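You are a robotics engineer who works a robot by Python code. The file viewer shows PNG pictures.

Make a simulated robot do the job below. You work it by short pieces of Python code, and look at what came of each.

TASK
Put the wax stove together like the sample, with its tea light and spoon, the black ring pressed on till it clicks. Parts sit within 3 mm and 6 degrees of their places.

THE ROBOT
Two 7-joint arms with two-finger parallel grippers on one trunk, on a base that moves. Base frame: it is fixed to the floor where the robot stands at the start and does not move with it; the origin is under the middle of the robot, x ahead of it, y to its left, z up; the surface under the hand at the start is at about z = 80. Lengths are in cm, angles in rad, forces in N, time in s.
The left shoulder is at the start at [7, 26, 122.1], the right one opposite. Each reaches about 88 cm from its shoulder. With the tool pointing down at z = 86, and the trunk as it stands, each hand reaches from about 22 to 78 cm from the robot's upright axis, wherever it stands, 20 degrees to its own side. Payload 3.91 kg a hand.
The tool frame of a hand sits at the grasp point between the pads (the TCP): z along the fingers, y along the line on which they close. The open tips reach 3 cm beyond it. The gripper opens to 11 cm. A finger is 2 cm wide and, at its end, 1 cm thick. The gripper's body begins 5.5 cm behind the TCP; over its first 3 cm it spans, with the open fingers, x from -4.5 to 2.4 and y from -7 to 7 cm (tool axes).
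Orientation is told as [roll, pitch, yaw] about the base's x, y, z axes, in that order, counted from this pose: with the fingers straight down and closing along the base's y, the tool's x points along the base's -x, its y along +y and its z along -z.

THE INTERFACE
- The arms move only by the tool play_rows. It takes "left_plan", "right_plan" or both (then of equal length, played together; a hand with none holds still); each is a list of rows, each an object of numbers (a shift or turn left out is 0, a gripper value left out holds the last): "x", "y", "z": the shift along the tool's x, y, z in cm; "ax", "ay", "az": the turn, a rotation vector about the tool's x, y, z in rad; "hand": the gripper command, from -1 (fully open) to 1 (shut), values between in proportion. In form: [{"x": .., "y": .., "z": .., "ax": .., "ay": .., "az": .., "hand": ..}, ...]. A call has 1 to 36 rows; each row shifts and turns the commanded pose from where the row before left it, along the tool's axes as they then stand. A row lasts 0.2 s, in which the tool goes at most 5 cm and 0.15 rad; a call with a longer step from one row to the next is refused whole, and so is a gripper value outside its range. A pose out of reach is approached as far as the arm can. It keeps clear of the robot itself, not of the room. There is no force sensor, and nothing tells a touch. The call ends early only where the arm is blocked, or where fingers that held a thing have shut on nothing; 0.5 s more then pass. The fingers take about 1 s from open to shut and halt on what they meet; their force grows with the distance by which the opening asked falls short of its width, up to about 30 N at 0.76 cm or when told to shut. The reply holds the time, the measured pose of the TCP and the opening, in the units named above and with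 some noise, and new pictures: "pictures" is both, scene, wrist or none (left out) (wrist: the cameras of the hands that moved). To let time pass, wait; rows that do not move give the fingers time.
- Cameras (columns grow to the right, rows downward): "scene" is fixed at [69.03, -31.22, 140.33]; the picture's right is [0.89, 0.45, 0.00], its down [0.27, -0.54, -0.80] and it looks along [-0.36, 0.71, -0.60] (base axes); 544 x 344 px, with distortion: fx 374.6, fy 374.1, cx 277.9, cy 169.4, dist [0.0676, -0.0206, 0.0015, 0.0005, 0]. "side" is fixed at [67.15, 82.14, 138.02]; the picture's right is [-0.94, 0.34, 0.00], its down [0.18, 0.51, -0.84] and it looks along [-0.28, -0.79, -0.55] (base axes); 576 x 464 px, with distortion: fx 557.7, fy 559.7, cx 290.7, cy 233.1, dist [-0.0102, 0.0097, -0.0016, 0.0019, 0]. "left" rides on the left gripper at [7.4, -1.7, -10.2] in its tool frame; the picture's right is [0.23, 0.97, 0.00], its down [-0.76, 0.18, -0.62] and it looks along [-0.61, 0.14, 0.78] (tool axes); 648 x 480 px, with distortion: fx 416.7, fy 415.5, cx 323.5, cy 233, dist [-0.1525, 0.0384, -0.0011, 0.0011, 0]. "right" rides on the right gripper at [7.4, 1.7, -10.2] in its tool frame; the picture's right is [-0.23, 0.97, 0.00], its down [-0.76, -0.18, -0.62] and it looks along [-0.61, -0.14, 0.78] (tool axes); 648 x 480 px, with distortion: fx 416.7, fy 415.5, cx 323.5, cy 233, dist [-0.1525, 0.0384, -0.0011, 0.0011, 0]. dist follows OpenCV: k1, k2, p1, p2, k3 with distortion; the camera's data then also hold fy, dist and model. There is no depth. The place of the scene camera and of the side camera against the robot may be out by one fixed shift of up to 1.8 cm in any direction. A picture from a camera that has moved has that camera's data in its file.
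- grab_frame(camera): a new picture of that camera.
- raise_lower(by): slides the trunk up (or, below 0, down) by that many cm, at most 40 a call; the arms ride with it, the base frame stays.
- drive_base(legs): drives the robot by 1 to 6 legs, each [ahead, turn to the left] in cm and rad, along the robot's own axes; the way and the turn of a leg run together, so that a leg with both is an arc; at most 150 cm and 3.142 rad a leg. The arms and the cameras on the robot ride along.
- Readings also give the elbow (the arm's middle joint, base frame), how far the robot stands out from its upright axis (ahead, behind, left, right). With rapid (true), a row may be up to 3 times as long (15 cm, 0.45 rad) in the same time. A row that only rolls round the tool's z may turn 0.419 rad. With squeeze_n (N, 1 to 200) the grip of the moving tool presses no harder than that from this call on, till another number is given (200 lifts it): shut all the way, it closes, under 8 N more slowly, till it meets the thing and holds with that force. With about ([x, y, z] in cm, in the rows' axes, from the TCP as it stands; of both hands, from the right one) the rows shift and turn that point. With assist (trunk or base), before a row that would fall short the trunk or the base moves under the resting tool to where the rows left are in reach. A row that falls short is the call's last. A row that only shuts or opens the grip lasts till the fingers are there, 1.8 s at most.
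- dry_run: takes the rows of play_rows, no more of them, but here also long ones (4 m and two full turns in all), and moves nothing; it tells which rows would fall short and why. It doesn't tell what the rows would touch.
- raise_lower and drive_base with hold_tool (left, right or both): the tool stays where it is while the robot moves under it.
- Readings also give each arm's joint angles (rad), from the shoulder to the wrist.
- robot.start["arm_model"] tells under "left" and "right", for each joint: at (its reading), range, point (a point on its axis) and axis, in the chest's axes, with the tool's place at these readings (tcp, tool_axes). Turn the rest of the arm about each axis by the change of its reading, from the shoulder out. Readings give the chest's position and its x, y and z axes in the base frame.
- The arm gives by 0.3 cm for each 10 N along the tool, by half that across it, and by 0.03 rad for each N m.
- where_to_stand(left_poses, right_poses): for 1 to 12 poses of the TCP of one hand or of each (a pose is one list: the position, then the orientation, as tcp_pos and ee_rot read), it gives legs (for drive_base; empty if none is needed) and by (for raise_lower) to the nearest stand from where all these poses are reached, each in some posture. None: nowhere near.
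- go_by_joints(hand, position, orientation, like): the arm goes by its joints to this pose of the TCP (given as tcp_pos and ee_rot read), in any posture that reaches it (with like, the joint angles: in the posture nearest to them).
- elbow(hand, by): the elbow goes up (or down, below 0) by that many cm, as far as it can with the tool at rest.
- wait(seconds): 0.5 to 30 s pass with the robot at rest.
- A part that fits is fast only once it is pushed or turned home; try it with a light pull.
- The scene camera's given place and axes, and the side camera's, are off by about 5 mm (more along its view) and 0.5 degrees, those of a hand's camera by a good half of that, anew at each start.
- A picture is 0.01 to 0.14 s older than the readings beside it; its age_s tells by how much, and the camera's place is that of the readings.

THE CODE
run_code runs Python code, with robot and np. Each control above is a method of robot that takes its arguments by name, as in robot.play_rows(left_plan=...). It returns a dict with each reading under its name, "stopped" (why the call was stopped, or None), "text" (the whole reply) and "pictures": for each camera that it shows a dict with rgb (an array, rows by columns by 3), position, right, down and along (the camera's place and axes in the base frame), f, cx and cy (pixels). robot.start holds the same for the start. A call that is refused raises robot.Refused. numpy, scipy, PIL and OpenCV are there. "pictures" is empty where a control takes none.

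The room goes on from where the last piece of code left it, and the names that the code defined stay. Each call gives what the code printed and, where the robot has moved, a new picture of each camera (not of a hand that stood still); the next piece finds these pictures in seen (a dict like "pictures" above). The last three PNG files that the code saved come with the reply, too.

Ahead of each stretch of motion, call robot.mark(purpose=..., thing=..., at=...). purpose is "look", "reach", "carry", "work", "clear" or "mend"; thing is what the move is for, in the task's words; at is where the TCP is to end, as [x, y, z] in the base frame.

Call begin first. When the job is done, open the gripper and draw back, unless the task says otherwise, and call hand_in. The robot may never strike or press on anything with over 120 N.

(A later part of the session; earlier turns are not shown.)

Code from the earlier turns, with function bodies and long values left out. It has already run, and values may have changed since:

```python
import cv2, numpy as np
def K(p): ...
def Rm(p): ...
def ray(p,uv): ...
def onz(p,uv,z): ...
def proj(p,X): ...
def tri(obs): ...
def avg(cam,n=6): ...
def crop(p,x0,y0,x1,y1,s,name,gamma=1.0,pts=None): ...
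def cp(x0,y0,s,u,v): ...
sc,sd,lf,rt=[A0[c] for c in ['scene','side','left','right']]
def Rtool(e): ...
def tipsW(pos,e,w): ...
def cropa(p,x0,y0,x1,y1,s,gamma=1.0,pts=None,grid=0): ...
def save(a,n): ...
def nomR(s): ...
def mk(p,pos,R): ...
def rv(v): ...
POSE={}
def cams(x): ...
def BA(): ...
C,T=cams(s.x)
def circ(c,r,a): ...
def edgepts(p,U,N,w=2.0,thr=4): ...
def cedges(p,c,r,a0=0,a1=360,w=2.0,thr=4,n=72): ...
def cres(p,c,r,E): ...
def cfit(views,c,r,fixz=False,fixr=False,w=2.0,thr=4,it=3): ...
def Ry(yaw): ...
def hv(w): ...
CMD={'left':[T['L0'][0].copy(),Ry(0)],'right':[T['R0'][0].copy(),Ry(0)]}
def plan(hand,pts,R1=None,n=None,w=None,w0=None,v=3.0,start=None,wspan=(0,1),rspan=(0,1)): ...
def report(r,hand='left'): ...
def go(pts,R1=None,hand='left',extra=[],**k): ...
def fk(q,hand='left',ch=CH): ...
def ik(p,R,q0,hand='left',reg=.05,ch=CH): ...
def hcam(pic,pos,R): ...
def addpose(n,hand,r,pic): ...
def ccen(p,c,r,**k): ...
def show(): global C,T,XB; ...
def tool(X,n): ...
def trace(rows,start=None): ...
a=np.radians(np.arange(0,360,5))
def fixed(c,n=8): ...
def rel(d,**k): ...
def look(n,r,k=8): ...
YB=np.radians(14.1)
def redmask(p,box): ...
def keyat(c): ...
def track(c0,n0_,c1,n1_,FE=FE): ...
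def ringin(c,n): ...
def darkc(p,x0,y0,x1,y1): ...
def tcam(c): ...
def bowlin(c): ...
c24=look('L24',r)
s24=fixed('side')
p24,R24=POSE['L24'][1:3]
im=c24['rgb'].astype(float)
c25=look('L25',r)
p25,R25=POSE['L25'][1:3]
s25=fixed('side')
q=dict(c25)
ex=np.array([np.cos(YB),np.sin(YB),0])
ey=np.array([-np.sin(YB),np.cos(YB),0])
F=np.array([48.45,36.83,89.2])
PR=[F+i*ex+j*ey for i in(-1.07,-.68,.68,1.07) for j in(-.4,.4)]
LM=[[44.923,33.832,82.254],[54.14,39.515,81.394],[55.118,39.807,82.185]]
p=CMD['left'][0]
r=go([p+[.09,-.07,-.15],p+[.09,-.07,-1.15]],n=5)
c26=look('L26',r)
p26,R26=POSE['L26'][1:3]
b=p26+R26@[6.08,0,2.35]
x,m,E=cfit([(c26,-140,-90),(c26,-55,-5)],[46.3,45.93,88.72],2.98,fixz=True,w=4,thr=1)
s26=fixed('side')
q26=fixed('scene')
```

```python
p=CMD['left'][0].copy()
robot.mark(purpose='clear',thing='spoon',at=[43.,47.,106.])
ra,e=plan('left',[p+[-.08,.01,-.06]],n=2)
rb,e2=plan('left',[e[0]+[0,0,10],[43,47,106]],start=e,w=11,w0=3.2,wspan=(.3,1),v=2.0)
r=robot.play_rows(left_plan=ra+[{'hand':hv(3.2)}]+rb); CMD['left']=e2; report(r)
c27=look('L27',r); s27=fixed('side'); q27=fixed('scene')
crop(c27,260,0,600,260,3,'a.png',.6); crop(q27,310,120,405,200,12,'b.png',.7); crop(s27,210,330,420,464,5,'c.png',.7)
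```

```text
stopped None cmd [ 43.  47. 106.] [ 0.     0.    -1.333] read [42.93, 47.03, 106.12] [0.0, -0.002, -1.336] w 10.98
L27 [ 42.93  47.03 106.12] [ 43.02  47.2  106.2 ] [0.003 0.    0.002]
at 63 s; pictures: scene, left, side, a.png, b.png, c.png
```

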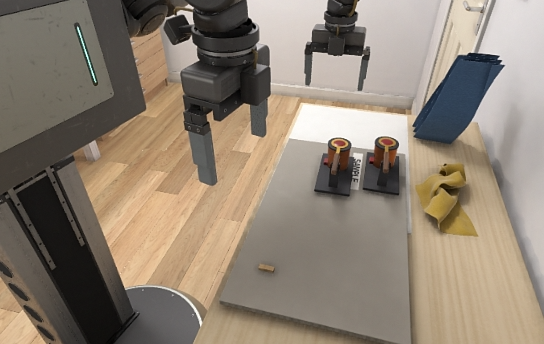

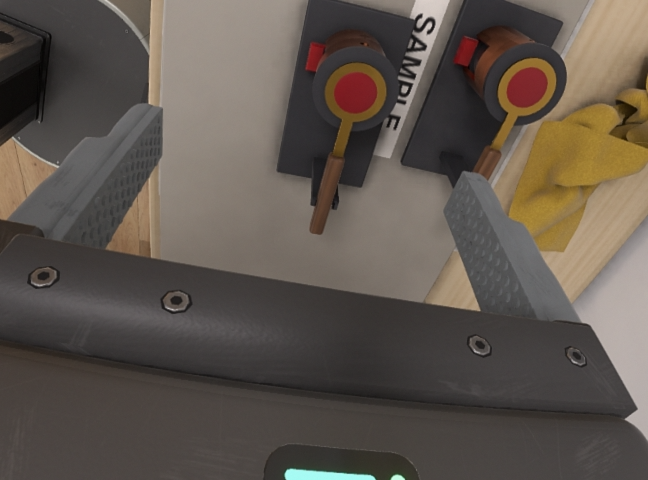

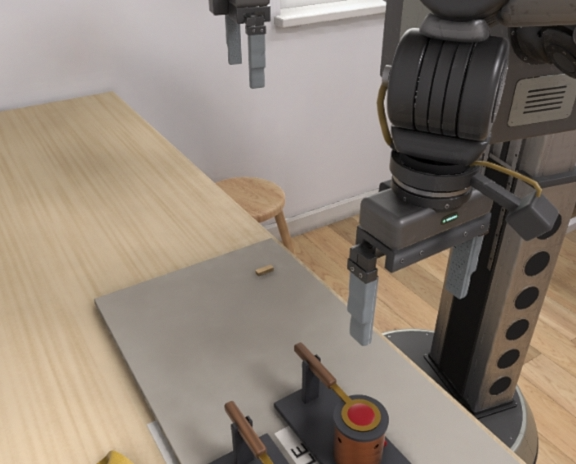

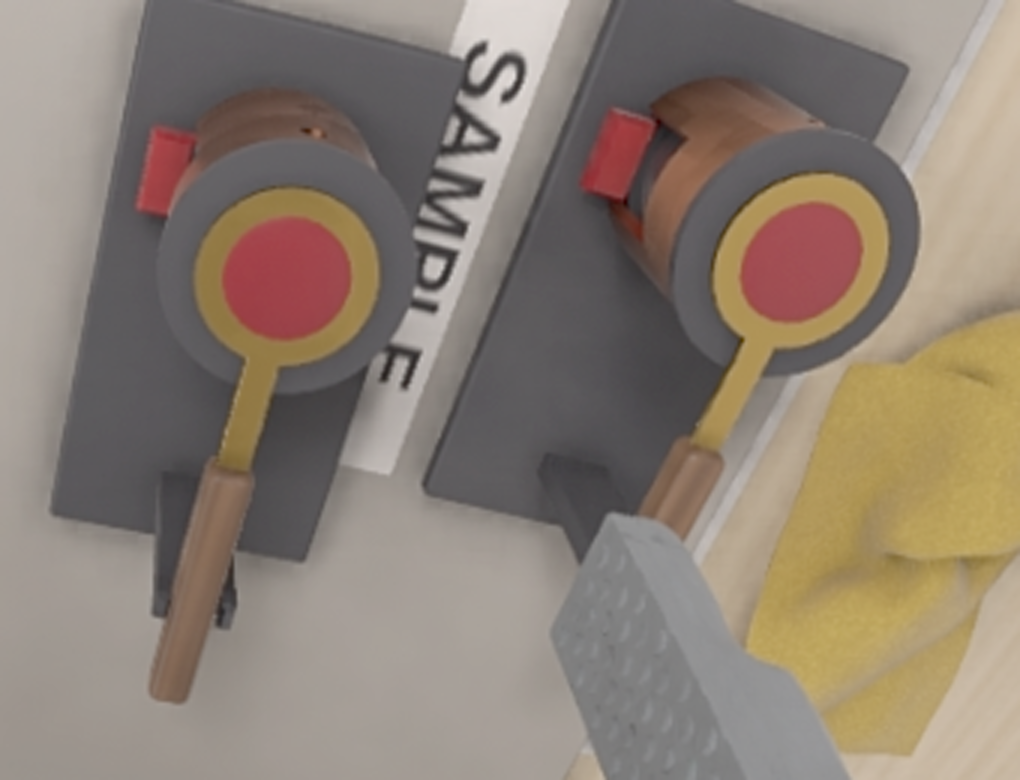

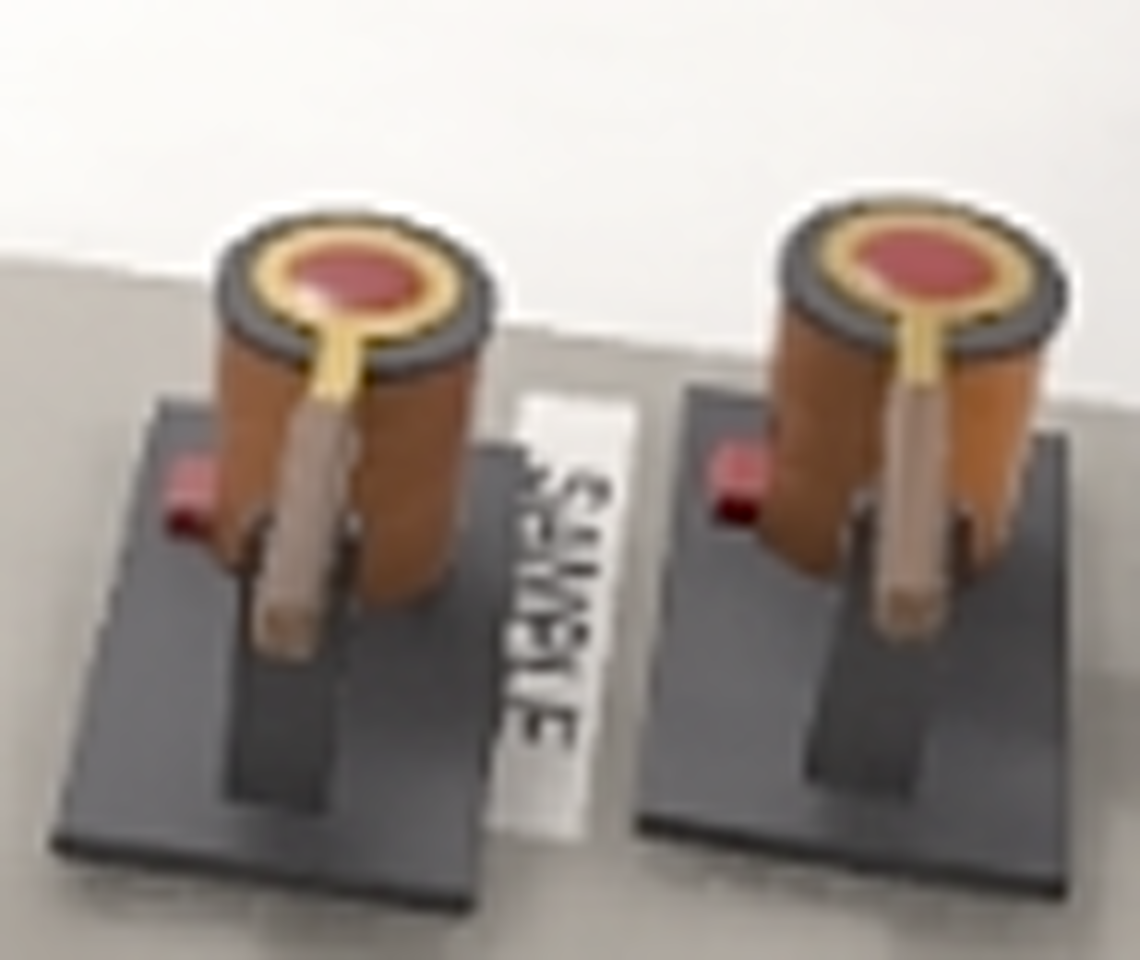

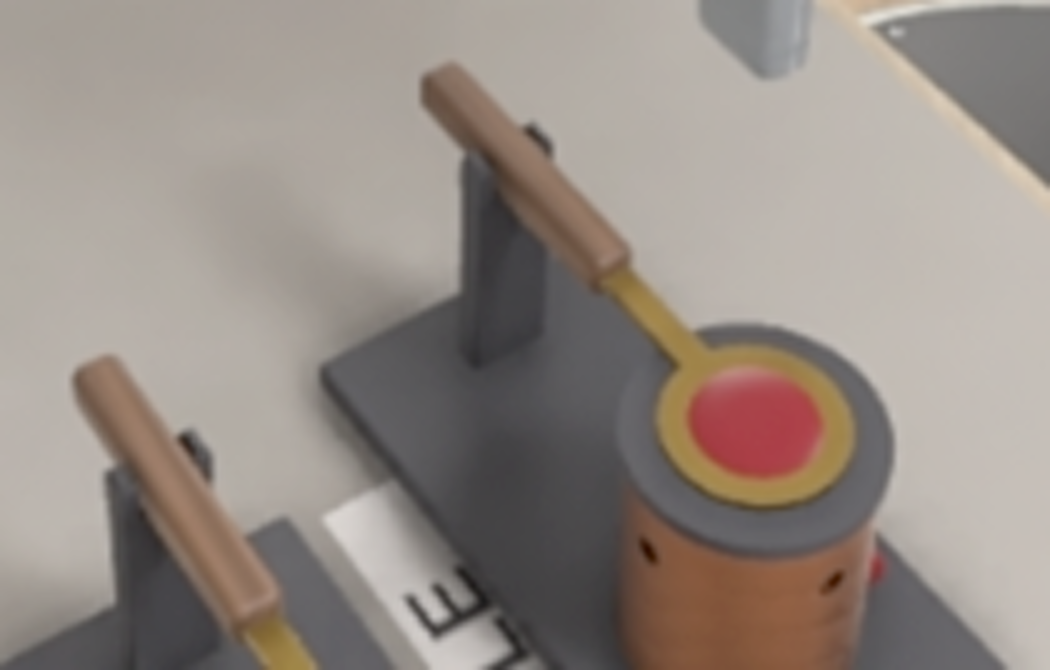

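```python
print('mine rim',cfit([c27,s27,q27],[46.27,45.88,88.95],2.1,w=2.5)[:2])
print('sample rim',cfit([c27,C['L0'],q27],[56.57,51.89,88.95],2.1,w=2.5)[:2])
for nm,c in[('mine',[46.27,45.88]),('sample',[56.57,51.89])]:
    print(nm,'ring',cfit([(c27,-90,10)],c+[88.72],2.98,fixz=True,fixr=True,w=3,thr=2)[0],'bowl',cfit([c27],c+[88.95],2.1,fixz=True,w=3)[0],'scene',cfit([q27],c+[88.95],2.1,fixz=True,w=1.5)[0])
print('handle end mine',tri([(q27,cp(310,120,12,287,622)),(s27,cp(210,330,5,436,70)),(c27,cp(260,0,3,170,700))]))
print('handle end sample',tri([(q27,cp(310,120,12,910,600)),(s27,cp(210,330,5,93,362))]))
print('base corners',onz(c27,[cp(260,0,3,50,516),cp(260,0,3,304,563)],82.25),'label',onz(c27,cp(260,0,3,390,475),81.4))
d=np.abs(q27['rgb'].astype(int)-sc['rgb']).max(2); save(cv2.resize(np.clip(d*4,0,255).astype(np.uint8),None,fx=2,fy=2),'a.png')
```

```text
mine rim (array([46.311, 46.062, 89.216,  2.086]), np.float64(0.21364335911181664))
sample rim (array([56.522, 51.89 , 89.119,  2.108]), np.float64(0.40762704577017284))
mine ring [46.362 46.048 88.72   2.98 ] bowl [46.366 45.999 88.95   2.1  ] scene [46.099 46.377 88.95   2.369]
sample ring [56.74  52.047 88.72   2.98 ] bowl [56.751 52.043 88.95   2.102] scene [56.544 52.444 88.95   2.357]
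handle end mine (array([49.243, 33.847, 89.182]), [array([ 0.2, -0.2]), array([-0.5,  0.8]), array([-1.7,  0.5])])
handle end sample (array([59.368, 39.759, 89.218]), [array([-0.1, -0. ]), array([-0.1,  0.1])])
base corners [[45.01  33.961 82.25 ]
 [53.1   36.042 82.25 ]] label [54.218 39.74  81.4  ]
at 63 s; pictures: a.png
```

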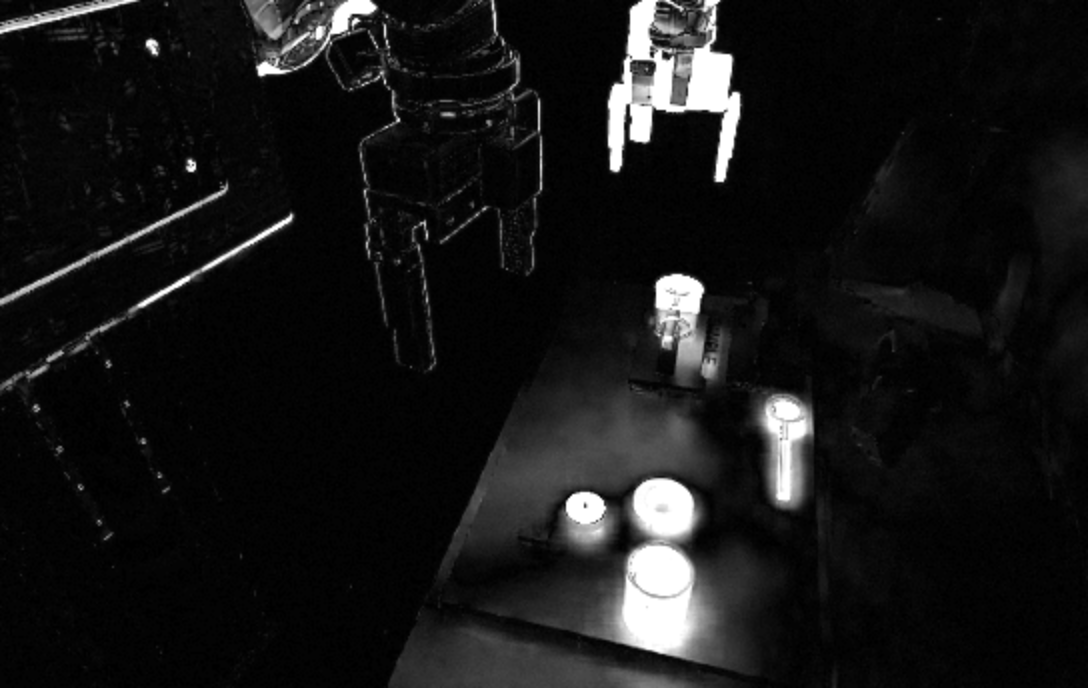

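Request:
hand_in()

```text
Handed in.
```

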